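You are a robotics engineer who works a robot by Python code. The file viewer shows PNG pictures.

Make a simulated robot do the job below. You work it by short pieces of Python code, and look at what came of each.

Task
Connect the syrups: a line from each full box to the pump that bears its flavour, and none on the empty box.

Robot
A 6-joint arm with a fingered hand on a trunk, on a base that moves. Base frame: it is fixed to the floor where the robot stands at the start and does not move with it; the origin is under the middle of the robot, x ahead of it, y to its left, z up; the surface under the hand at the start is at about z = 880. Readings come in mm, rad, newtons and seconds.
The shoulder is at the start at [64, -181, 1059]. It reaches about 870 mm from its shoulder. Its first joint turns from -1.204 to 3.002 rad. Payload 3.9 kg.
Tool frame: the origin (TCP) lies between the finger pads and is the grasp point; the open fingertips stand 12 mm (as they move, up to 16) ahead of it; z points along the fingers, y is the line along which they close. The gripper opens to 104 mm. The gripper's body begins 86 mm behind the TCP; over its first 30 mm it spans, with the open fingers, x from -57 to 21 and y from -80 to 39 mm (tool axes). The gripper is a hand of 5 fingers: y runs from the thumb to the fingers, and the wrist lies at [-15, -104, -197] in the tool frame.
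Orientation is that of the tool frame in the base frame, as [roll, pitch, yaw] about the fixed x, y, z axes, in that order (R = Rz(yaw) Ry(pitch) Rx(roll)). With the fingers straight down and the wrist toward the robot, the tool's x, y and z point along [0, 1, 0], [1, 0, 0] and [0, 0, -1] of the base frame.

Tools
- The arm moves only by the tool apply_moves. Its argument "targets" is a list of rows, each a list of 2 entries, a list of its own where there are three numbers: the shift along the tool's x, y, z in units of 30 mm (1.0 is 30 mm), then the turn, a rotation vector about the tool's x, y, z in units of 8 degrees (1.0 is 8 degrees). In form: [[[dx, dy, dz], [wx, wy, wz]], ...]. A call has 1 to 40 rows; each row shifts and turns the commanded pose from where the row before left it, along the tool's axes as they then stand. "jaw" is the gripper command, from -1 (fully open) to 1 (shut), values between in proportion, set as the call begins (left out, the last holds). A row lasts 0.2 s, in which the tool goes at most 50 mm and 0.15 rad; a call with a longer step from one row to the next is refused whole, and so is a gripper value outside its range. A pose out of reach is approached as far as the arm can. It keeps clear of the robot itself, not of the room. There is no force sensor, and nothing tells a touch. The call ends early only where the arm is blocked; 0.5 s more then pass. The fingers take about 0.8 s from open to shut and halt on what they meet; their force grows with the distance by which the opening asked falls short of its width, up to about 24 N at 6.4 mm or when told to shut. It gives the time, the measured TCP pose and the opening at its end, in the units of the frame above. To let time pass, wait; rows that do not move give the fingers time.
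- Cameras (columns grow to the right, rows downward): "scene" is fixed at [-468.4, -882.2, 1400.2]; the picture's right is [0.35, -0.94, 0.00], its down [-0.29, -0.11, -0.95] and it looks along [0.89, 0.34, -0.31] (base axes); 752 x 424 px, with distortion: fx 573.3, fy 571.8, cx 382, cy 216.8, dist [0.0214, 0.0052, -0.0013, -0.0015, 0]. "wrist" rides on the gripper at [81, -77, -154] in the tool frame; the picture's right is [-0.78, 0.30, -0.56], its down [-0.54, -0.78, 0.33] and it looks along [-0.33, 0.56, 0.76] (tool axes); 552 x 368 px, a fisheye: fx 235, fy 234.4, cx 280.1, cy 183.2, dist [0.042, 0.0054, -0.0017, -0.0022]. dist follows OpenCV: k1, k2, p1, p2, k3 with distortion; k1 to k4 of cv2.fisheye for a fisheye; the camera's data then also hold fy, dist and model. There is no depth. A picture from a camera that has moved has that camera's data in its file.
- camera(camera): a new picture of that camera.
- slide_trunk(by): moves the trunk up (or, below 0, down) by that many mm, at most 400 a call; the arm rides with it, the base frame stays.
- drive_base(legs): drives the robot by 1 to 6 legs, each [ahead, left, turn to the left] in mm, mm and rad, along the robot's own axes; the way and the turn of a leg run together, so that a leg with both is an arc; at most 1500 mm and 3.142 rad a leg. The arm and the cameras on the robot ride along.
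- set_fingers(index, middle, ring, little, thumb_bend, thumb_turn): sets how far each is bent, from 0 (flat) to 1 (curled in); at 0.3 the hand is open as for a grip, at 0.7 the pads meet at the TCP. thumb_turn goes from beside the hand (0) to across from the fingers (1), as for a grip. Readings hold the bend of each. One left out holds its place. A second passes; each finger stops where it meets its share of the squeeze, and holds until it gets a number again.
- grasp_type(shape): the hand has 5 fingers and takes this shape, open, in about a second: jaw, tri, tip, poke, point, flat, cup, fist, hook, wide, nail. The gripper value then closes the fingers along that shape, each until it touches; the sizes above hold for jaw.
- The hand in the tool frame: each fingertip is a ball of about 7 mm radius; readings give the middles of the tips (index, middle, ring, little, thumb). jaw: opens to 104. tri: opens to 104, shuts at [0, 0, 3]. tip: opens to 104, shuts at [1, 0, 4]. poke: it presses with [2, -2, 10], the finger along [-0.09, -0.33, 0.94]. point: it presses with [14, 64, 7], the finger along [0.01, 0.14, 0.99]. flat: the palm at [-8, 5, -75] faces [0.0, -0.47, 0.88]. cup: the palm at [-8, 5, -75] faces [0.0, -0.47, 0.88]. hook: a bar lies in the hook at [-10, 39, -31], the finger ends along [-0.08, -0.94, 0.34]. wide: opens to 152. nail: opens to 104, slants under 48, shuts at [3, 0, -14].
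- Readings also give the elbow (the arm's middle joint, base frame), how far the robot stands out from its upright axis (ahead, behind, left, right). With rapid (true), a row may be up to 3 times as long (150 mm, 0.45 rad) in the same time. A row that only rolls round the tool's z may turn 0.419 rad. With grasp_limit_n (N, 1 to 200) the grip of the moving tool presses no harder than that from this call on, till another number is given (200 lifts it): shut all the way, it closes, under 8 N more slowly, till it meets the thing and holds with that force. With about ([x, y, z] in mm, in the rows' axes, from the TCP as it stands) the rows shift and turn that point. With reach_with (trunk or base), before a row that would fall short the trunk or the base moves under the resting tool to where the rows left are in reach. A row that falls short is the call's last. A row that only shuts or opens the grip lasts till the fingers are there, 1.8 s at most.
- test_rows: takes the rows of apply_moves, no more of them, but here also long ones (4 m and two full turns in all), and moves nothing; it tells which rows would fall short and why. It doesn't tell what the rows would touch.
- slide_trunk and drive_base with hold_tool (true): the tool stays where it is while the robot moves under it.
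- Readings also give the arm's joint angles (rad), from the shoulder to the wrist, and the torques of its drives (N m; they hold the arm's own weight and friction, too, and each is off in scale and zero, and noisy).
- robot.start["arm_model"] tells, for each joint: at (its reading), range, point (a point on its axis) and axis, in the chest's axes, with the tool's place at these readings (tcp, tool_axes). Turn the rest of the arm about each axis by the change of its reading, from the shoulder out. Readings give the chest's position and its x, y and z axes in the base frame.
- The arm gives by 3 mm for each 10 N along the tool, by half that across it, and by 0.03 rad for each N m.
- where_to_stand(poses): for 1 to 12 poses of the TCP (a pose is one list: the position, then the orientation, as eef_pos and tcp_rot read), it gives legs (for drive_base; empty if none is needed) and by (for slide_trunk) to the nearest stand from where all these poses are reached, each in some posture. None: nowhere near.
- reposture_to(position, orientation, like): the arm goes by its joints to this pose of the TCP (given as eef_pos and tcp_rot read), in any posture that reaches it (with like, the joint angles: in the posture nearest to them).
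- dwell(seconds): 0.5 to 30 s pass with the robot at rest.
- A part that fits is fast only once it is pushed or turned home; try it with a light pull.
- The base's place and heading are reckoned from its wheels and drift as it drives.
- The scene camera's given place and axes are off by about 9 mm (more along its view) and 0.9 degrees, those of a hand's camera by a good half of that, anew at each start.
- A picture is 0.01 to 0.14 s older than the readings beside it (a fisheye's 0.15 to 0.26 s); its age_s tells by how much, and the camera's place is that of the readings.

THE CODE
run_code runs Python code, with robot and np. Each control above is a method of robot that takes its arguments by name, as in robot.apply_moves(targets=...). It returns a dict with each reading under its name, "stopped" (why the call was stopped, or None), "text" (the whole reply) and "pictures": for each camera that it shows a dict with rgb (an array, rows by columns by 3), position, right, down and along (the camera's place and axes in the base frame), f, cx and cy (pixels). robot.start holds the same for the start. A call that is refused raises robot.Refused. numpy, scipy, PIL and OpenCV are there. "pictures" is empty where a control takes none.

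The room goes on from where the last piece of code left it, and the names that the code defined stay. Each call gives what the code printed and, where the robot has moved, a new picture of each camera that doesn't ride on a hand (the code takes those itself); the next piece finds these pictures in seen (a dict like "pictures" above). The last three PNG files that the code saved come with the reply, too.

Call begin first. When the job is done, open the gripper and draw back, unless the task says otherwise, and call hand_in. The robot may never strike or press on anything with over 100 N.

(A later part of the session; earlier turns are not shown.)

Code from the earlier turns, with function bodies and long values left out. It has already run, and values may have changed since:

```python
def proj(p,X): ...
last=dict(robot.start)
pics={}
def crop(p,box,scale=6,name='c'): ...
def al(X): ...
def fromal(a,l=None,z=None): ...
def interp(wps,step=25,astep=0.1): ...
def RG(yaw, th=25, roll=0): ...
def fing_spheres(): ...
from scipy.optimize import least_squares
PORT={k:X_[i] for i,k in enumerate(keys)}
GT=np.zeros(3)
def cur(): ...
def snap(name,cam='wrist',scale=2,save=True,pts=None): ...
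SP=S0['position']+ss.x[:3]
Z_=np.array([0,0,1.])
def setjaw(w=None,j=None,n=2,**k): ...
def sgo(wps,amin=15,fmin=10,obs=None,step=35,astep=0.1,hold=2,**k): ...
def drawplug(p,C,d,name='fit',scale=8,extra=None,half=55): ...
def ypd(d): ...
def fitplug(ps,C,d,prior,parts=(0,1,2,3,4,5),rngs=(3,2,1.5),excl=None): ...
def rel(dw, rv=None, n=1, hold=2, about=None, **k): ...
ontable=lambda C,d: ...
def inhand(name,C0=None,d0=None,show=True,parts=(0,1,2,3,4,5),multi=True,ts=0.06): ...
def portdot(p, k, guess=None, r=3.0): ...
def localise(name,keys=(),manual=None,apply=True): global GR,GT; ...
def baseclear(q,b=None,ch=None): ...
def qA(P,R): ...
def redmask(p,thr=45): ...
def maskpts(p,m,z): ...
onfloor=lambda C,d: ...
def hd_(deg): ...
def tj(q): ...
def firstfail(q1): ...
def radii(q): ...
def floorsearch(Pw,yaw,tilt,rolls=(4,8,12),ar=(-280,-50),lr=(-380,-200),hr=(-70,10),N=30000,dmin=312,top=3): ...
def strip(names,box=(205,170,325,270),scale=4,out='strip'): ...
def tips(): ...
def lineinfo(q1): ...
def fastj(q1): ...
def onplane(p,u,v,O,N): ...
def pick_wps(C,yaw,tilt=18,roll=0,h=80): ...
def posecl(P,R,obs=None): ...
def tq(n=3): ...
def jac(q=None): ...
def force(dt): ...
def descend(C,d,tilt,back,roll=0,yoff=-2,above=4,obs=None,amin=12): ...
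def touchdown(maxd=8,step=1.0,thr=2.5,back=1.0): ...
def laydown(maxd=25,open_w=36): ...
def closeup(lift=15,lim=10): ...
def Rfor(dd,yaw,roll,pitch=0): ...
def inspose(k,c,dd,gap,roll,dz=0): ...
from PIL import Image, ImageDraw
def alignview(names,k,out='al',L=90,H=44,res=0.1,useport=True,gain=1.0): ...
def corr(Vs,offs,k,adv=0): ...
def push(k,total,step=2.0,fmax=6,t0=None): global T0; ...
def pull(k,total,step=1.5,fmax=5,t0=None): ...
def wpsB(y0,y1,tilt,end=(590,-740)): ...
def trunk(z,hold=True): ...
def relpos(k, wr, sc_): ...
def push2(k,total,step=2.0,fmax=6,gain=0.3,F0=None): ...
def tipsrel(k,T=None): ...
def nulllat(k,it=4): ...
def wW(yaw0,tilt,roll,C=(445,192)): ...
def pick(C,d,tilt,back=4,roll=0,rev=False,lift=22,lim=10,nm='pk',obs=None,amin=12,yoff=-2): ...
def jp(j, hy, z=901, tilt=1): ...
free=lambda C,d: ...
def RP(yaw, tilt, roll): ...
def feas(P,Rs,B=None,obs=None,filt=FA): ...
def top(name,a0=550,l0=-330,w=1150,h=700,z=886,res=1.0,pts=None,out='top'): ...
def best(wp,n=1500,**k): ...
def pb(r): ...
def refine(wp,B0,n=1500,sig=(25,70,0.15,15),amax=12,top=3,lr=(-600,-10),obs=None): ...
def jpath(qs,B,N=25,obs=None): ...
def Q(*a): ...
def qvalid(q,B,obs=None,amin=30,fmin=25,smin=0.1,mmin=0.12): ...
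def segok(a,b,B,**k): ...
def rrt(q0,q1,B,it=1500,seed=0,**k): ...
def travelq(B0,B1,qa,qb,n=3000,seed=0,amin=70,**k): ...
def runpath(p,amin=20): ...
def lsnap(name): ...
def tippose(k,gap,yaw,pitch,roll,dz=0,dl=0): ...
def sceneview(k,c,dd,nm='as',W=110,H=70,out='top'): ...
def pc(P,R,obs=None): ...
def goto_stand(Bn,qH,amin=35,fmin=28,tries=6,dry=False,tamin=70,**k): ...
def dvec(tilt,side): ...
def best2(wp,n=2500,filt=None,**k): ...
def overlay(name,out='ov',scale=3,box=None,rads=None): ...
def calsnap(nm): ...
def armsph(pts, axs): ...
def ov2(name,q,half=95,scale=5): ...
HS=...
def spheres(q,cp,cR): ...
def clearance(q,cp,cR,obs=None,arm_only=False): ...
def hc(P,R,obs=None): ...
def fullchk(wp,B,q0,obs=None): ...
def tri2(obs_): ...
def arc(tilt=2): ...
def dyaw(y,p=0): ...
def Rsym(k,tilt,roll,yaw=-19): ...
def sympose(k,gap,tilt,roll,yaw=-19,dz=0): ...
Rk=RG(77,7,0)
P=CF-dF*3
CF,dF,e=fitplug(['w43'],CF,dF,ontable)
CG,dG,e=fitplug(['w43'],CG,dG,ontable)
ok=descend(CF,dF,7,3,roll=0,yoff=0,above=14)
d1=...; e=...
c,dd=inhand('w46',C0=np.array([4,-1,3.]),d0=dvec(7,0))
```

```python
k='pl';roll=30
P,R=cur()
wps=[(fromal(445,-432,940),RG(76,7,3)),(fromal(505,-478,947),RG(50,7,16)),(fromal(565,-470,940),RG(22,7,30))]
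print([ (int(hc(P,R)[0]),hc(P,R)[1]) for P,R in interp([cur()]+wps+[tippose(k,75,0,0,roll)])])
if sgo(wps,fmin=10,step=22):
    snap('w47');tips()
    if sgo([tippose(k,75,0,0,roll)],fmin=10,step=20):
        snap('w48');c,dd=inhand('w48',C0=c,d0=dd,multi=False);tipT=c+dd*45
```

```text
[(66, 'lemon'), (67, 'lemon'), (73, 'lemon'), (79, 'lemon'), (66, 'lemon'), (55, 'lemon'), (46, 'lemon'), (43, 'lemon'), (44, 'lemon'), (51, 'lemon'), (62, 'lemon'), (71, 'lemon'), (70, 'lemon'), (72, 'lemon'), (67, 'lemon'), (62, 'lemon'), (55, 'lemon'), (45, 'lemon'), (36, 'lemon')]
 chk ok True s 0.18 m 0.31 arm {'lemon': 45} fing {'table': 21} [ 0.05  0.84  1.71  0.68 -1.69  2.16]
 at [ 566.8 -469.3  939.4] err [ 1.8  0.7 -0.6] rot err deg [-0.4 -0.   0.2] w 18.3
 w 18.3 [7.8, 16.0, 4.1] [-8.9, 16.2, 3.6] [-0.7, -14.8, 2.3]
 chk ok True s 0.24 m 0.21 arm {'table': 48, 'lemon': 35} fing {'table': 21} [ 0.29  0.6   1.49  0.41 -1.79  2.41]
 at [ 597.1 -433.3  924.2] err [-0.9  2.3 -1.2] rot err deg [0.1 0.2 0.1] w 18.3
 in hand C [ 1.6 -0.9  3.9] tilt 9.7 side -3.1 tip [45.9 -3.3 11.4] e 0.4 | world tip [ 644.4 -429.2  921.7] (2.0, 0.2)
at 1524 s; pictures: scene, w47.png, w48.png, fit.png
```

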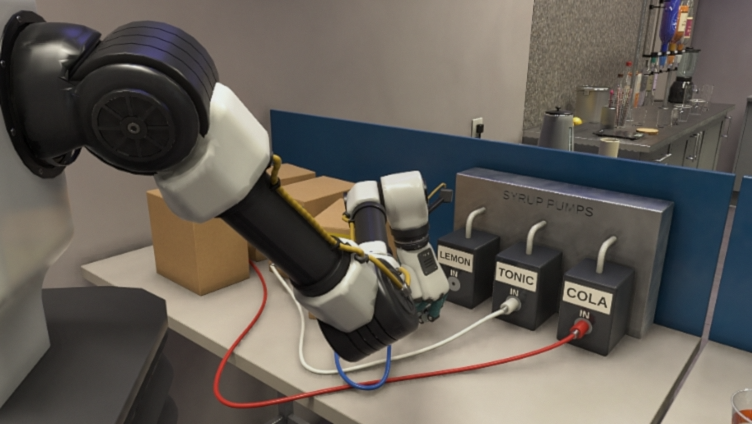

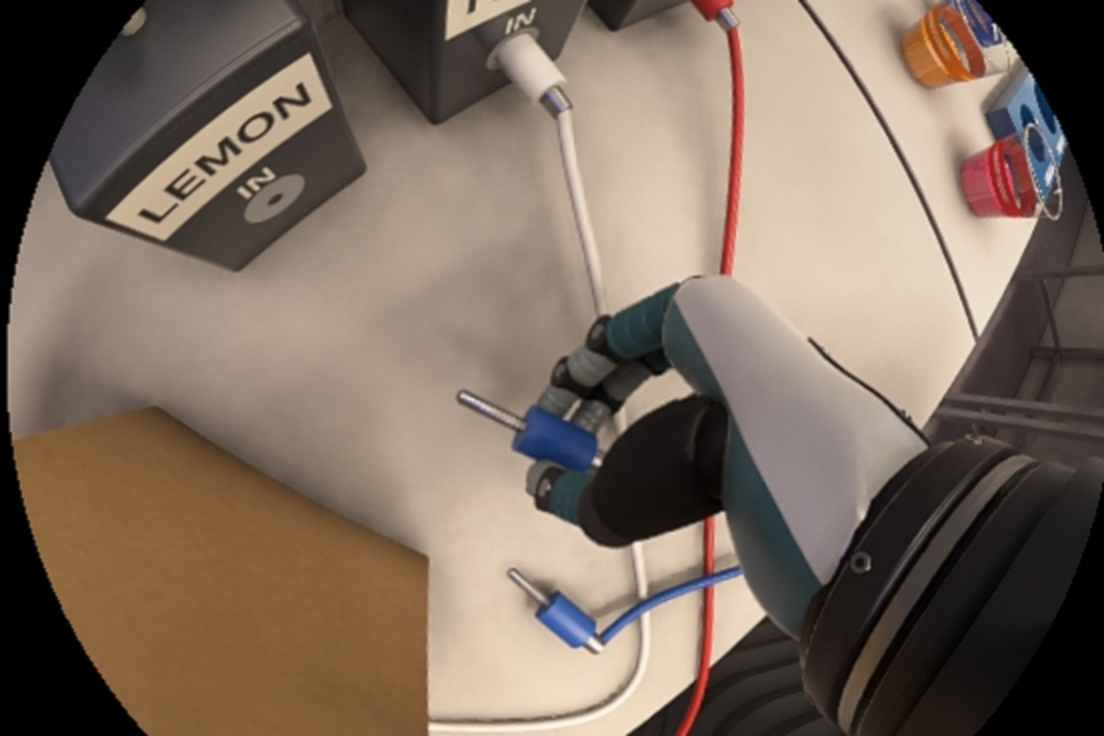

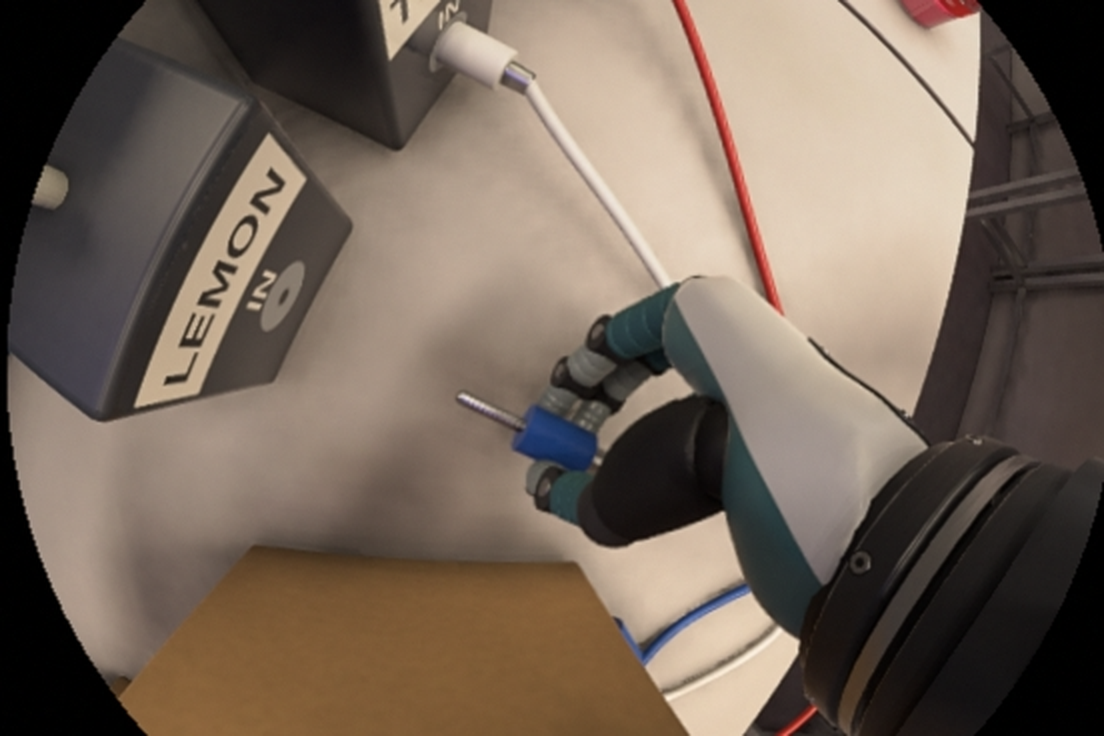

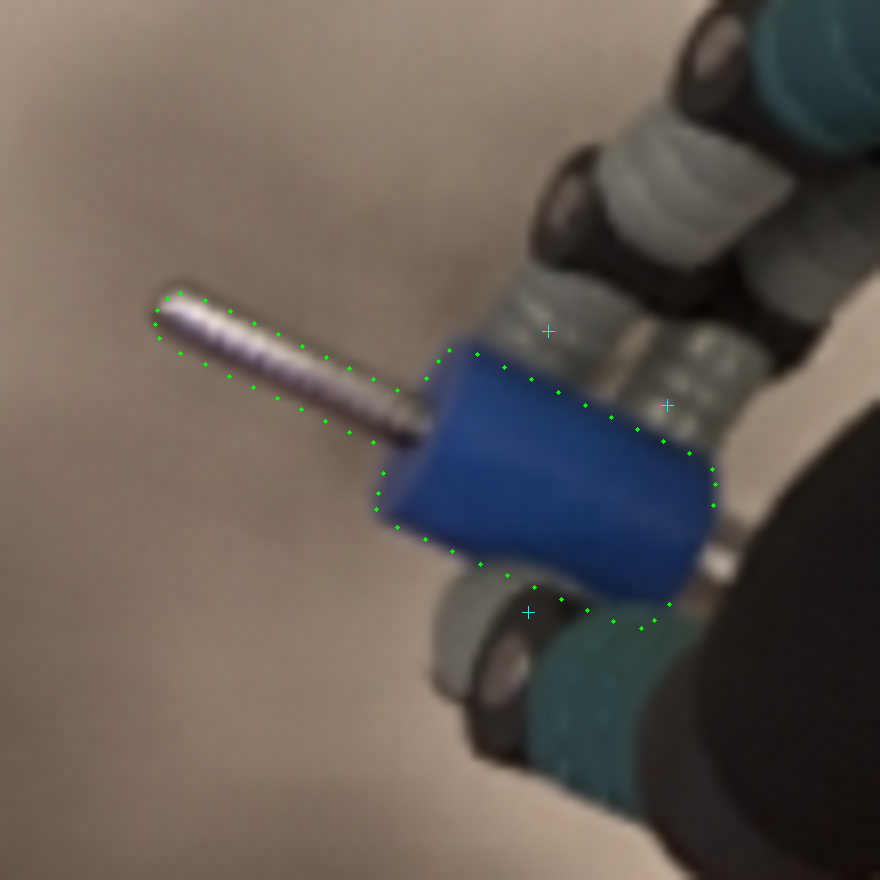

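```python
c,dd=inhand('w48',C0=np.array([4.9,-1.7,0.5]),d0=dvec(8,-1));tipT=c+dd*45
localise('w48',keys=['pl'],apply=False)
for y in (-15,-25,-35):print(y,hc(*tippose(k,52,y,0,30)),hc(*tippose(k,40,y,0,30)))
if sgo([tippose(k,45,-22,0,30)],fmin=10,step=15):
    snap('as','scene',save=False);sceneview(k,c,dd);snap('w49')
```

```text
in hand C [ 1.7 -0.9  3.8] tilt 9.1 side -3.4 tip [46.  -3.6 10.9] e 0.35 | world tip [ 644.4 -429.3  922.3] (2.0, 0.9)
   pl sc 0.63 off [0.  2.4 7.4]
 localise base shift [-2.8 -1.8 -0. ] yaw -0.09 tcp shift [-2.8 -2.8 -0. ] res px [[0.0, -0.0]]
-15 (29.445375350056295, 'lemon', 1) (33.92446397323256, 'lemon', 1)
-25 (18.617731270376623, 'lemon', 1) (22.935101168307227, 'lemon', 1)
-35 (9.374041934457225, 'lemon', 2) (13.774622486640425, 'lemon', 1)
 chk ok True s 0.29 m 0.18 arm {'table': 48, 'lemon': 25} fing {'table': 19} [ 0.52  0.51  1.21  0.29 -1.83  2.71]
 at [ 632.2 -420.5  931. ] err [-0.9 -1.2  1.1] rot err deg [-0.  -0.1  0.2] w 18.3
tip [-45.9  -1.    1.2]
U [ 0.55 -0.84  0.  ] V [-0.35 -0.23 -0.91]
at 1529 s; pictures: scene, fit.png, top.png, w49.png
```

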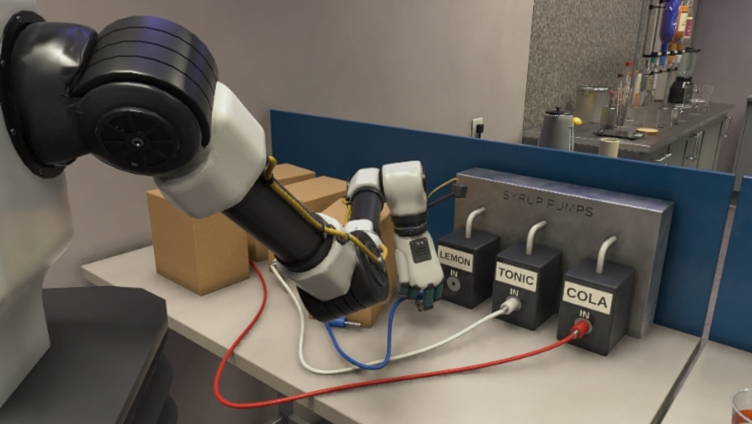

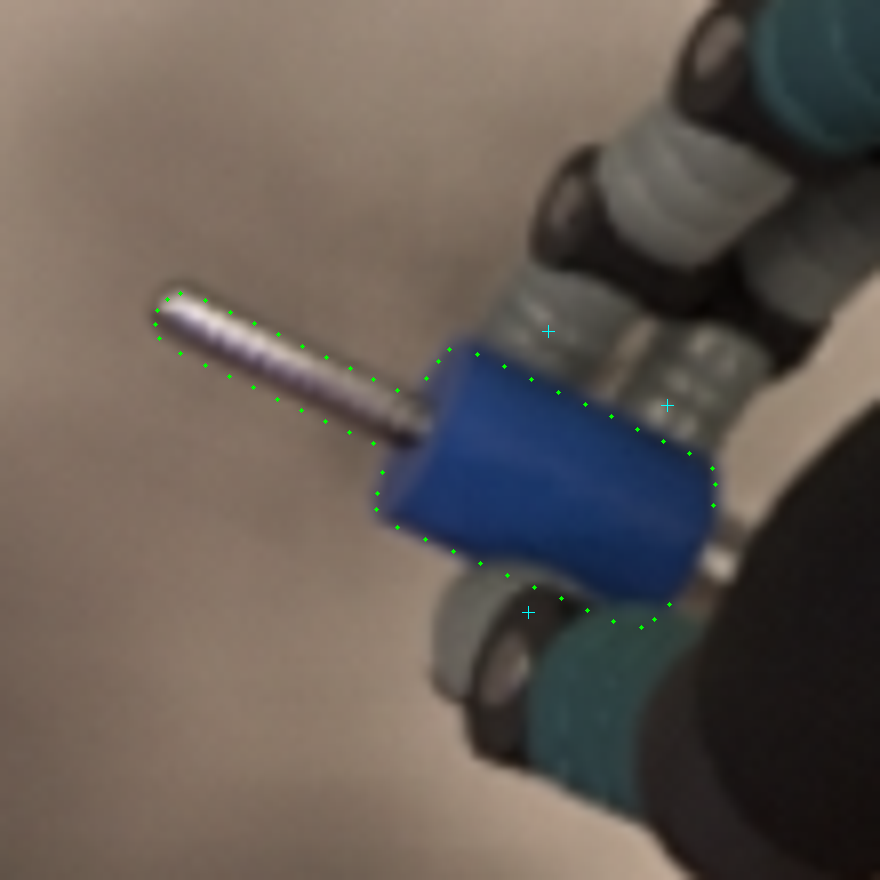

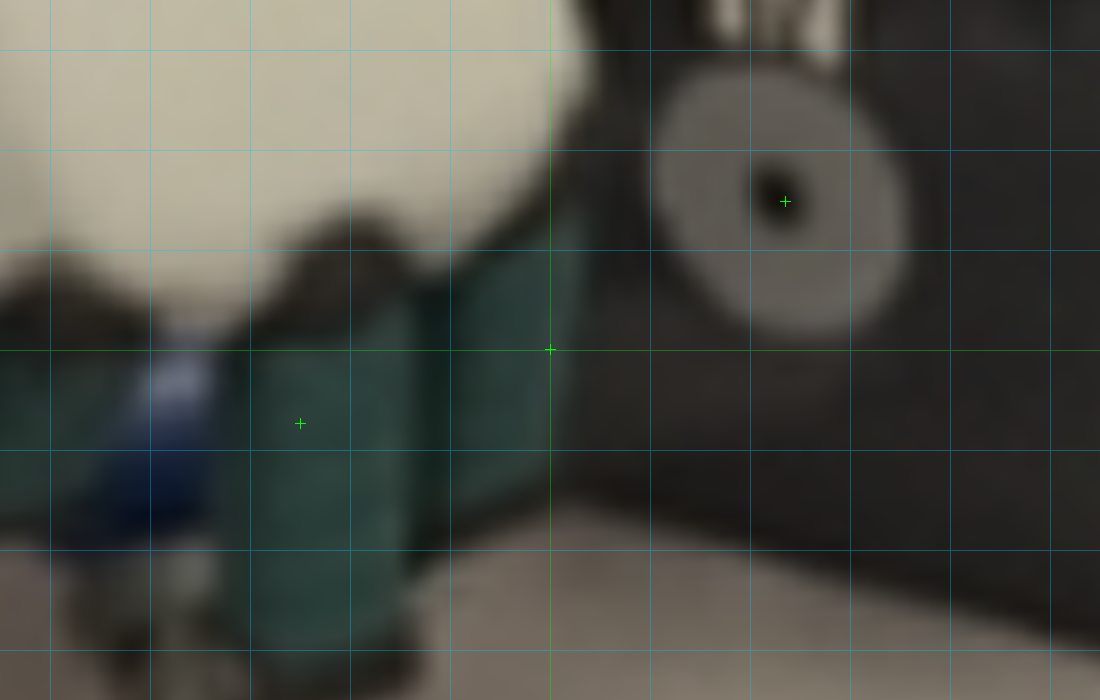

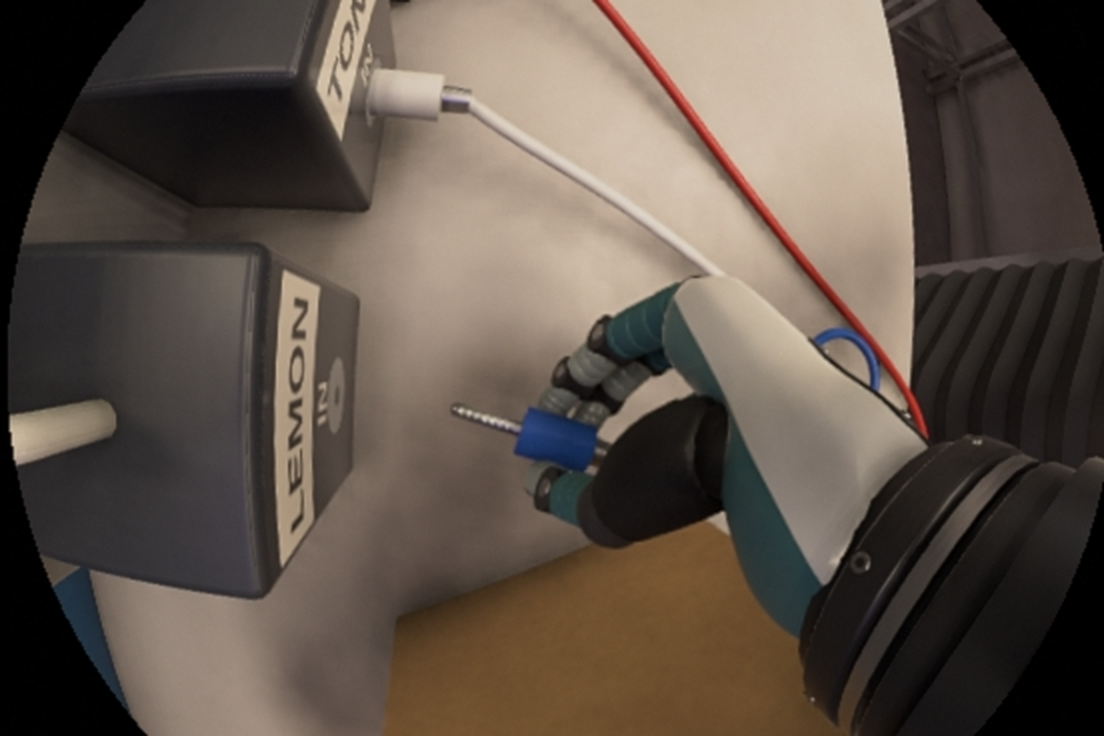

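```python
for t_ in (8,-5,-15):
    inhand('w49',C0=np.array([4.5,-1.7,0.5]),d0=dvec(t_,-1),ts=0.3,show=(t_==-5))
tips()
a=pics['w48']['rgb'][165:265,205:325];b=pics['w49']['rgb'][165:265,205:325]
Image.fromarray(np.hstack([a,b])).resize((240*6,600),Image.BICUBIC).save('cmp.png')
```

```text
in hand C [ 2.  -0.4  1.6] tilt 25.0 side -3.7 tip [42.7 -3.3 20.6] e 0.39 | world tip [ 677.3 -430.7  919.6] (-13.4, -13.4)
 in hand C [ 1.  -0.7  1.9] tilt -2.1 side -8.5 tip [45.5 -7.4  0.3] e 0.21 | world tip [ 674.5 -436.8  939.4] (-23.0, 12.2)
 in hand C [ 1.1 -1.   1.9] tilt -1.4 side -7.1 tip [45.7 -6.5  0.8] e 0.32 | world tip [ 674.5 -437.4  938.5] (-23.8, 11.0)
 w 18.3 [7.8, 16.0, 4.1] [-8.9, 16.2, 3.6] [-0.7, -14.8, 2.3]
at 1529 s; pictures: fit.png, cmp.png
```

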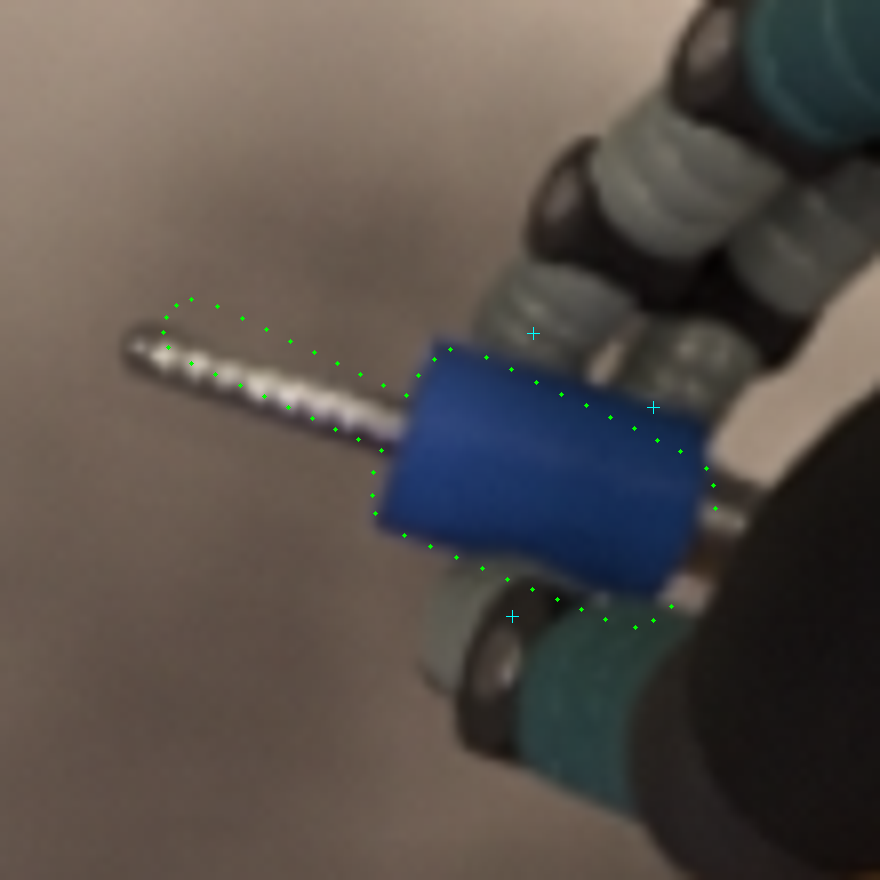

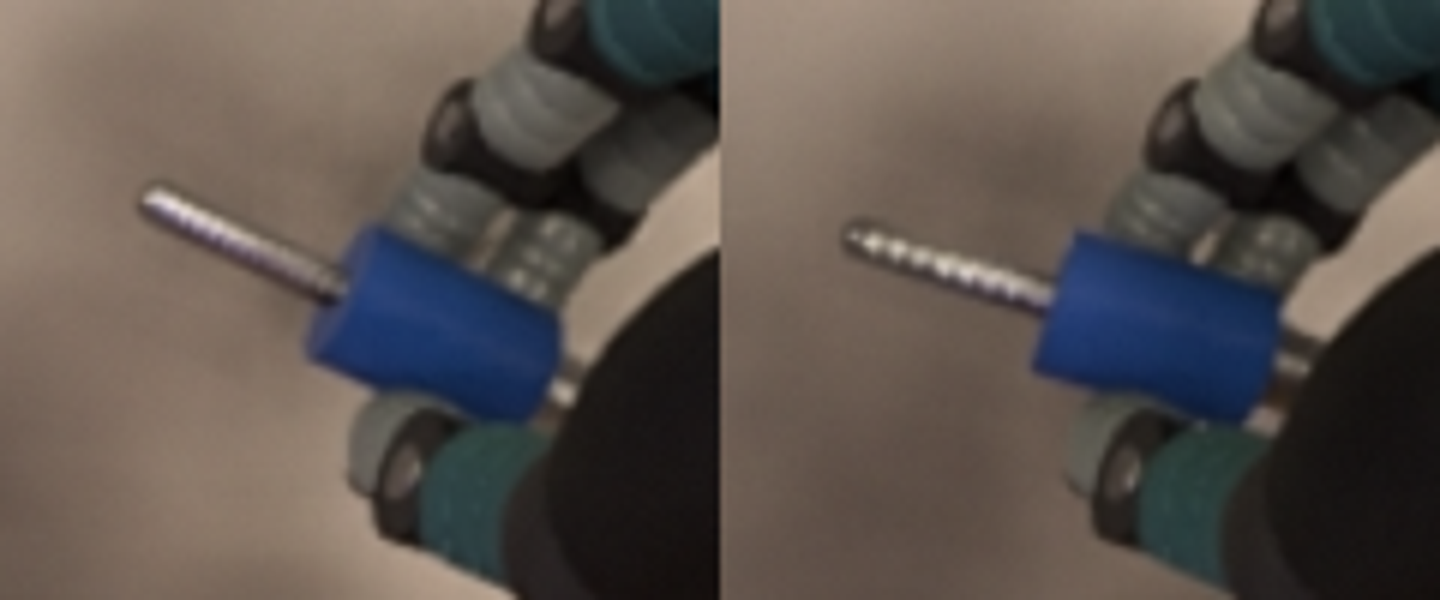

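```python
c=np.array([3,-1.2,1.5]);dd=dvec(12,-3);tipT=c+dd*45
if sgo([tippose(k,72,0,0,32)],fmin=10,step=15):
    snap('w50')
    for t_ in (10,25):inhand('w50',C0=np.array([3,-1,1.5]),d0=dvec(t_,-3),ts=0.3,show=(t_==25))
    ims=[pics[n_]['rgb'][165:265,205:325] for n_ in ('w48','w49','w50')]
    Image.fromarray(np.hstack(ims)).resize((360*4,400),Image.BICUBIC).save('cmp.png')
```

```text
chk ok True s 0.29 m 0.18 arm {'table': 48, 'lemon': 25} fing {'table': 22} [ 0.26  0.62  1.51  0.44 -1.76  2.49]
 at [ 603.8 -436.6  927.5] err [ 1.3 -0.4  0. ] rot err deg [0.1 0.4 0.1] w 18.4
 in hand C [-0.2 -0.6  3.2] tilt 19.9 side -5.6 tip [41.9 -5.  18.4] e 0.38 | world tip [ 648.8 -429.4  920.7] (6.4, -5.6)
 in hand C [ 0.3 -1.3  1.6] tilt 26.8 side -2.1 tip [40.4 -2.9 21.8] e 0.5 | world tip [ 647.9 -429.2  916.5] (7.3, -13.3)
at 1530 s; pictures: scene, w50.png, fit.png, cmp.png
```

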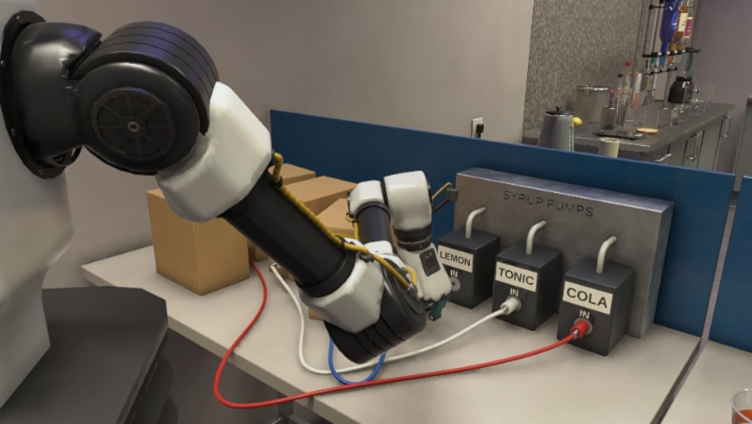

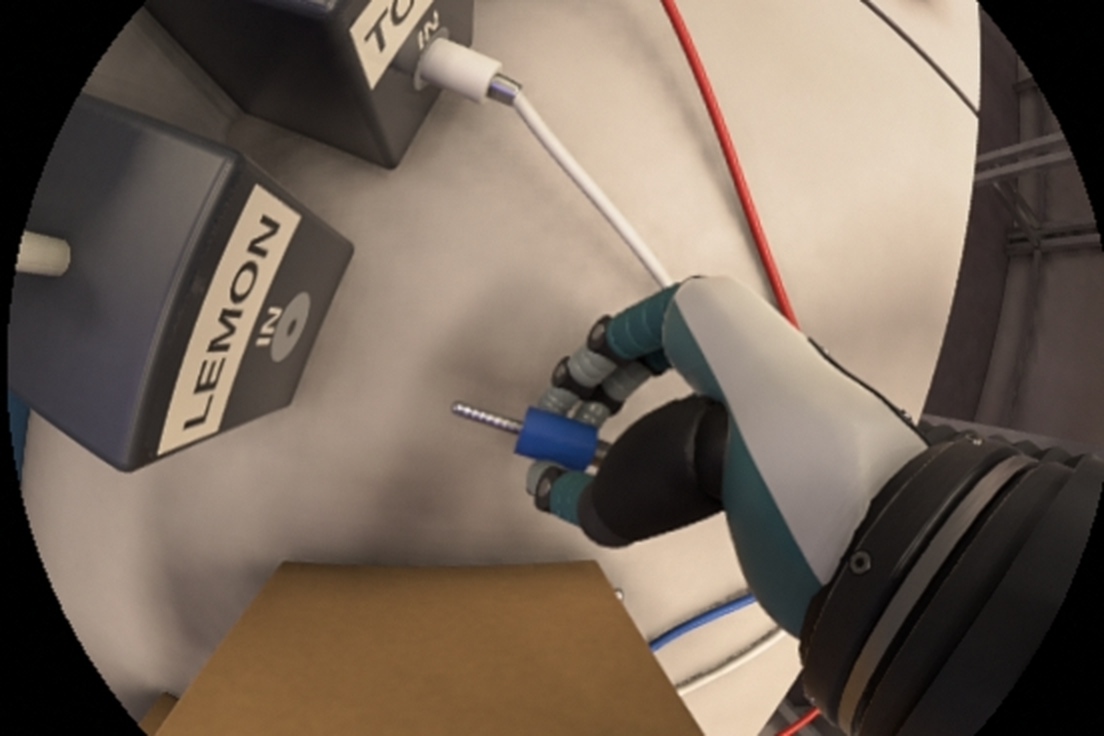

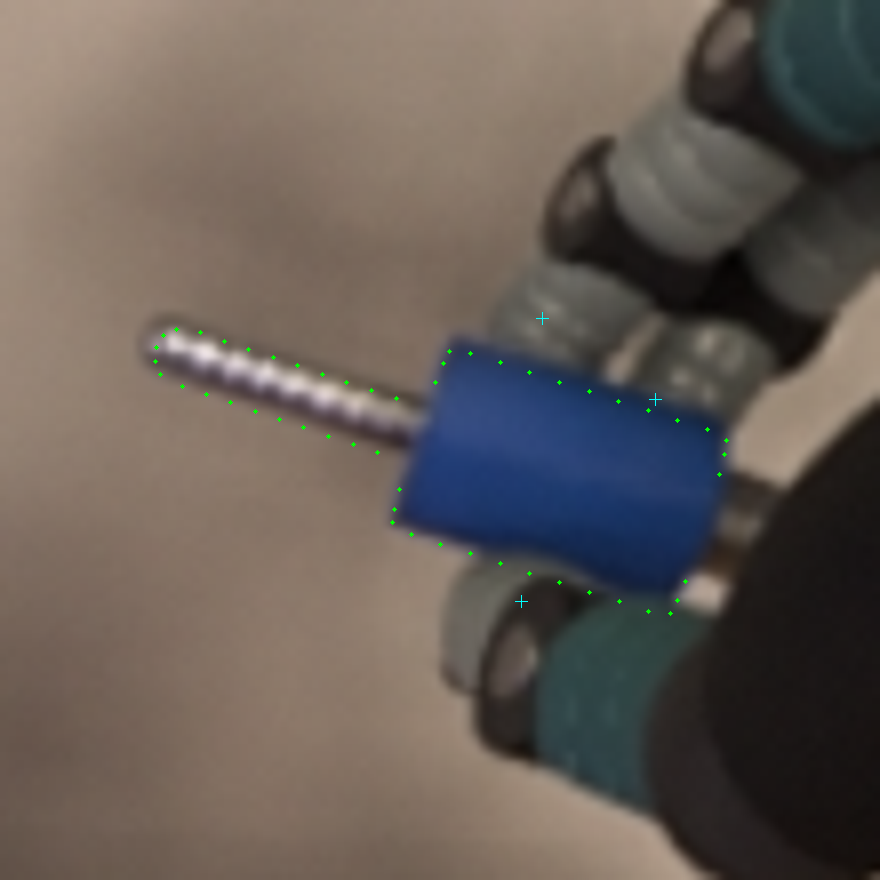

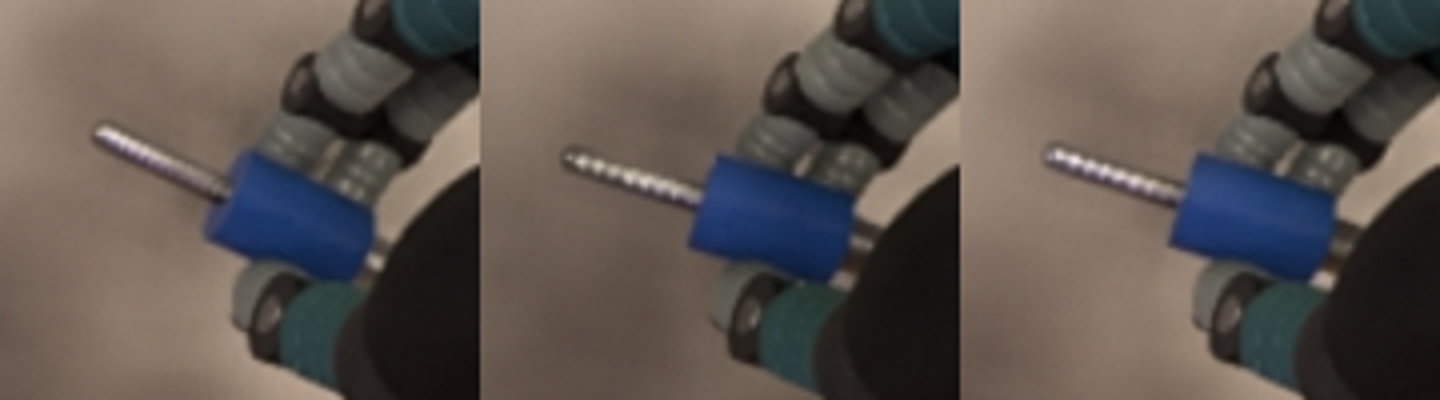

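```python
c=np.array([1,-1,2.5]);dd=dvec(23,-4);tipT=c+dd*45
def vis(P,R,X):
    S=np.vstack([HS[[i for i in range(len(HS))]],fing_spheres()]);W=S[:,:3]@R.T+P;v=(SP-X)/np.linalg.norm(SP-X);t=np.clip((W-X)@v,0,None)
    return (np.linalg.norm(W-X-t[:,None]*v,axis=1)-S[:,3]).min()
P,R=cur();print('now',vis(P,R,R@tipT+P),'before',vis(*pics['as']['tcp'],pics['as']['tcp'][1]@tipT+pics['as']['tcp'][0]))
for dl,dz in ((0,0),(-30,10),(-60,15)):
  for yaw in (0,-10,-20):
    o=[]
    for roll in (0,10,20,30):
        P,R=tippose(k,55,yaw,0,roll,dz=dz,dl=dl);o.append((roll,int(hc(P,R)[0]),int(vis(P,R,R@tipT+P))))
    print(dl,dz,yaw,o)
```

```text
now -10.55966048148474 before -2.3557621532421322
0 0 0 [(0, -44, -8), (10, -27, -9), (20, -2, -5), (30, 23, -7)]
0 0 -10 [(0, -44, -7), (10, -33, -3), (20, -16, -1), (30, 4, -6)]
0 0 -20 [(0, -48, 4), (10, -33, 4), (20, -25, 6), (30, -10, 6)]
-30 10 0 [(0, -25, -8), (10, 1, -8), (20, 28, -6), (30, 55, -6)]
-30 10 -10 [(0, -33, -6), (10, -10, -5), (20, 11, -2), (30, 35, -6)]
-30 10 -20 [(0, -34, 2), (10, -18, 2), (20, 0, 5), (30, 18, 4)]
-60 15 0 [(0, 3, -8), (10, 30, -6), (20, 58, -7), (30, 85, -4)]
-60 15 -10 [(0, -8, -4), (10, 15, -6), (20, 40, -2), (30, 65, -6)]
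-60 15 -20 [(0, -15, 0), (10, 6, 1), (20, 26, 4), (30, 47, 2)]
at 1530 s; pictures: none, as the robot has not moved
```

```python
if sgo([tippose(k,62,5,-8,30,dz=8,dl=-45),tippose(k,55,-22,0,26,dz=12,dl=-68)],fmin=10,step=15):
    snap('as','scene',save=False);sceneview(k,c,dd);snap('w51')
    ims=[pics[n_]['rgb'][165:265,205:325] for n_ in ('w49','w50','w51')]
    Image.fromarray(np.hstack(ims)).resize((360*4,400),Image.BICUBIC).save('cmp.png');tips()
```

```text
chk ok True s 0.26 m 0.11 arm {'table': 49, 'lemon': 27} fing {'table': 23} [ 0.31  0.58  1.44  0.19 -1.85  2.89]
 at [ 622.1 -485.6  940.3] err [-1.6  1.1 -0.3] rot err deg [ 0.1 -0.2 -0.2] w 18.4
tip [-56.7 -67.1  11.8]
U [ 0.51 -0.86  0.  ] V [-0.37 -0.22 -0.9 ]
 w 18.4 [7.8, 16.0, 4.1] [-8.2, 14.8, 3.4] [-0.7, -14.8, 2.3]
at 1532 s; pictures: scene, top.png, w51.png, cmp.png
```

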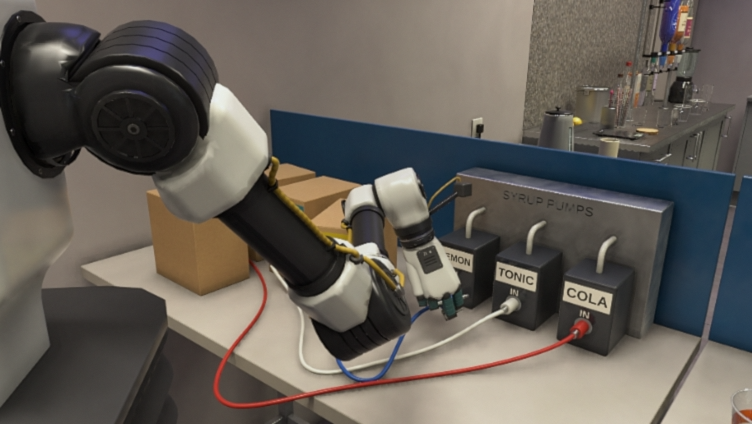

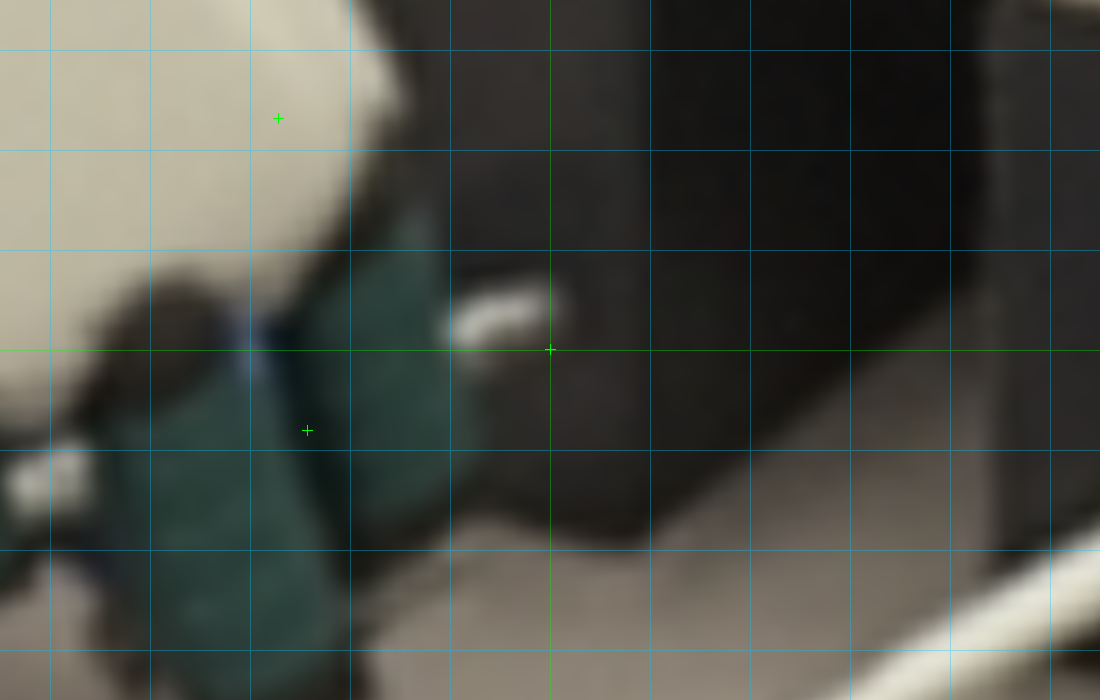

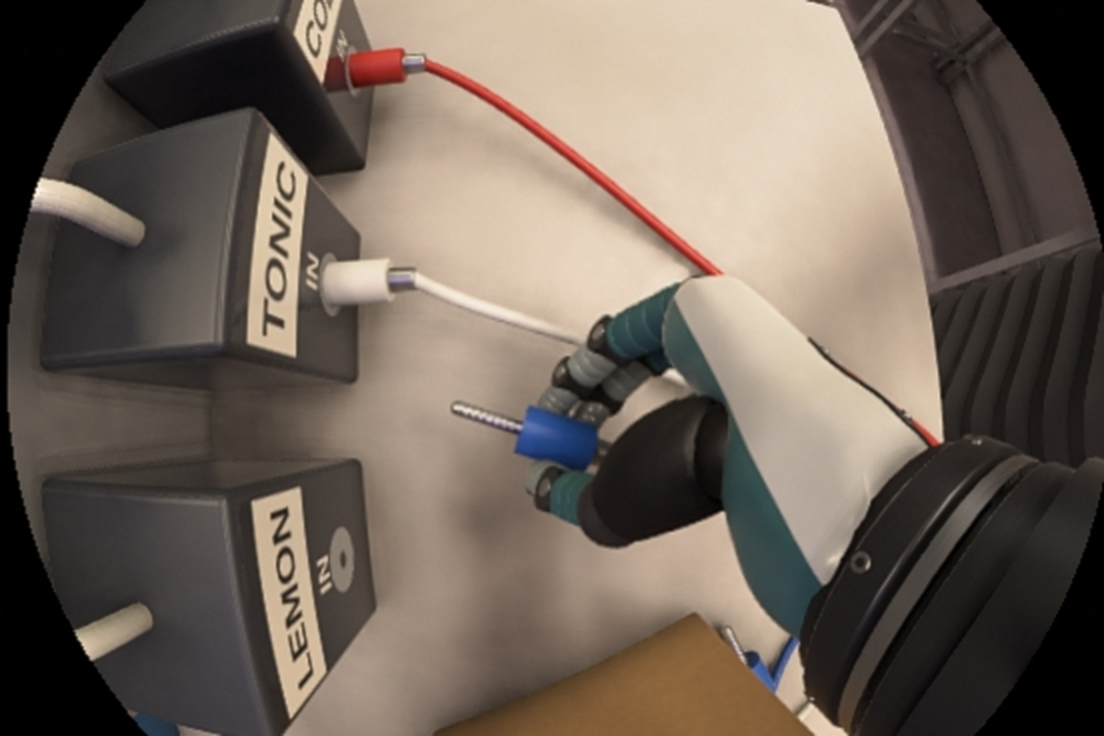

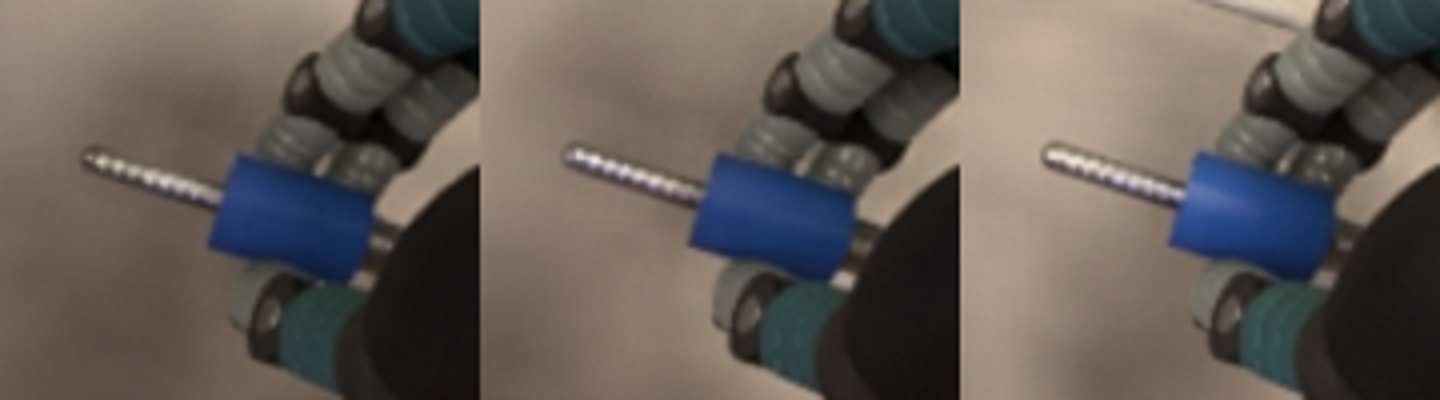

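```python
for n_ in ('w43','w47','w48','w49','w50','w51'):
    u,X,sc=portdot(pics[n_],'pl');los=PORT['pl']-pics[n_]['position'];print(n_,u,round(sc,2),al(X-PORT['pl']),al(los/np.linalg.norm(los)).round(2).tolist(),round(np.linalg.norm(los)))
crop('w51',(215,185,255,225)) if False else None
im=pics['w51']['rgb'][185:245,215:305];Image.fromarray(im).resize((90*12,60*12),Image.BICUBIC).save('cmp.png')
```

```text
w43 [299.3  53.7] 0.67 [0.  3.5 0.1] [0.87, -0.21, -0.44] 401
w47 [137.2  99.3] 0.65 [0.  1.  5.6] [0.43, 0.09, -0.9] 223
w48 [141.4 147.9] 0.63 [0.  2.4 7.4] [0.34, 0.06, -0.94] 199
w49 [168.1 197.7] 0.58 [ 0.  -0.2  9.6] [0.21, 0.12, -0.97] 197
w50 [145.4 163.2] 0.63 [0.  2.4 1.9] [0.34, 0.12, -0.93] 203
w51 [171.1 279.4] 0.64 [ 0.  -2.5  9.1] [0.37, 0.26, -0.89] 237
at 1532 s; pictures: cmp.png
```

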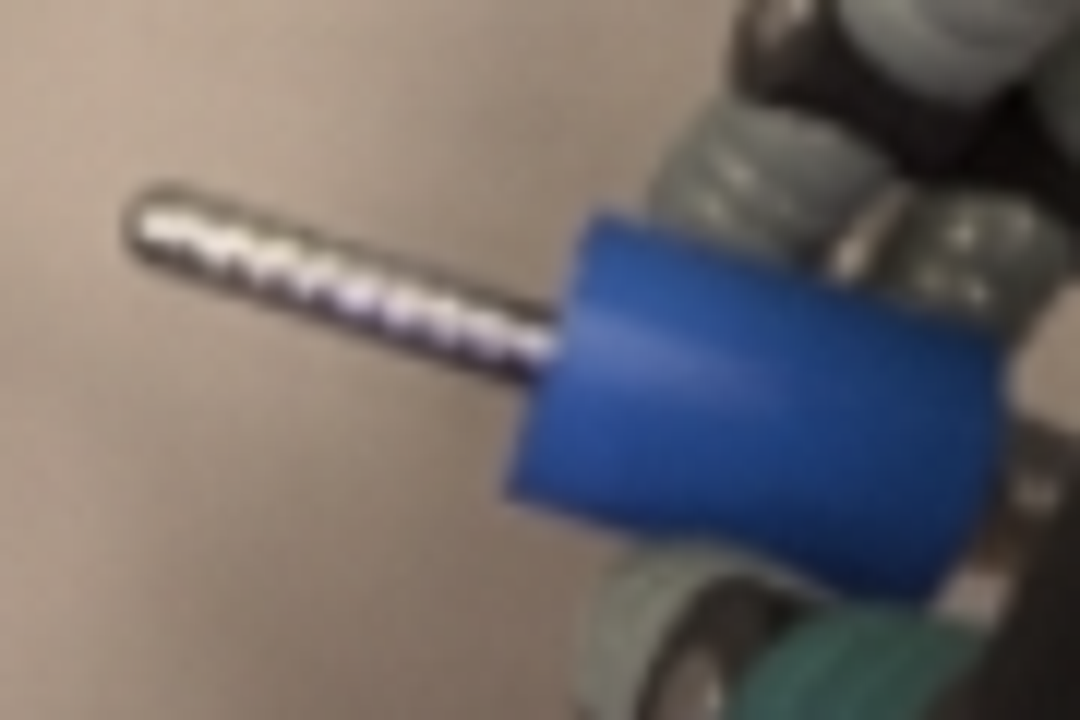

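```python
off=fromal(2.4,1.7,0)
p=pics['w51'];P,R=p['tcp'];ps=pics['as']
tw=R@tipT+P;los=tw-ps['position'];los/=np.linalg.norm(los);U=np.cross(los,Z_);U/=np.linalg.norm(U);V=np.cross(los,U)
def uvs(X):
    v=X-ps['position'];Y=ps['position']+v*((tw-ps['position'])@los)/(v@los);return np.array([(Y-tw)@U-0.8,(Y-tw)@V-0.5])
def rs(x):
    c_=x[:3];d_=dvec(x[3],x[4]);W=lambda s:R@(c_+d_*s)+P
    e=[(proj(p,W(45))[0]-[224.9,202.4])/0.5,(proj(p,W(15))[0]-[260.4,213.8])/0.5,(proj(p,W(-15))[0]-[295,224.3])/1.5]
    v=W(15)-p['position'];e.append([v@(R@d_)/np.linalg.norm(v)/0.06])
    a=uvs(W(45)-off);b=uvs(W(-21)-off)
    e.append([(a[0]-1)/1.5,(a[1]+3.8)/1.0,(b[1]-(14.5-(b[0]+50)/3))/1.3])
    e.append([(c_[2]-c_[0]*d_[2]/d_[0]-0.3)/2.5])
    return np.concatenate(e)
s=least_squares(rs,[2,-1,1,22,-4]);print(s.x,s.fun.round(1))
c=s.x[:3];dd=dvec(*s.x[3:]);tipT=c+dd*45;print(tipT)
GT=GT-off
for roll in (30,35,40):print(roll,[(g,int(hc(*tippose(k,g,0,0,roll))[0]),hc(*tippose(k,g,0,0,roll))[1]) for g in (50,30,8,-18)])
```

```text
[ 3.3 -0.9 -2.1 21.9 -5.2] [ 1.   0.2 -0.9 -0.1 -0.5  0.1 -0.5 -0.1 -0.1  0.3 -1.5]
[44.9 -5.  14.6]
30 [(50, 22, 'lemon'), (30, 29, 'lemon'), (8, 38, 'lemon'), (-18, 29, 'pumps')]
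35 [(50, 34, 'lemon'), (30, 41, 'lemon'), (8, 50, 'lemon'), (-18, 29, 'pumps')]
40 [(50, 47, 'lemon'), (30, 53, 'lemon'), (8, 54, 'tubes'), (-18, 29, 'pumps')]
at 1532 s; pictures: none, as the robot has not moved
```

```python
roll=34
if sgo([tippose(k,55,-5,0,roll,dz=5,dl=-30),tippose(k,38,0,0,roll)],fmin=10,step=15):
    snap('w52');alignview(['w52'],k)
    p=pics['w52'];P,R=p['tcp'];print('pred tip px',proj(p,R@tipT+P),'tip',al(R@tipT+P-PORT[k]))
    ims=[pics[n_]['rgb'][165:265,205:325] for n_ in ('w50','w51','w52')]
    Image.fromarray(np.hstack(ims)).resize((360*4,400),Image.BICUBIC).save('cmp.png');tips()
```

```text
chk ok True s 0.31 m 0.10 arm {'table': 41, 'lemon': 21} fing {'table': 19} [ 0.32  0.58  1.4   0.31 -1.63  2.57]
 at [ 638.6 -434.7  925.2] err [ 1.1 -1.   0.9] rot err deg [ 0.2 -0.1 -0.2] w 18.4
w52 V(down) [ 0.   -0.99 -0.16] hole [ 0.  -0.4 -1.3] 0.62
pred tip px [[226.  201.8]] tip [-36.9  -1.2   0.9]
 w 18.4 [8.1, 16.5, 3.2] [-8.2, 14.8, 3.4] [-0.7, -14.8, 2.3]
at 1534 s; pictures: scene, w52.png, al.png, cmp.png
```

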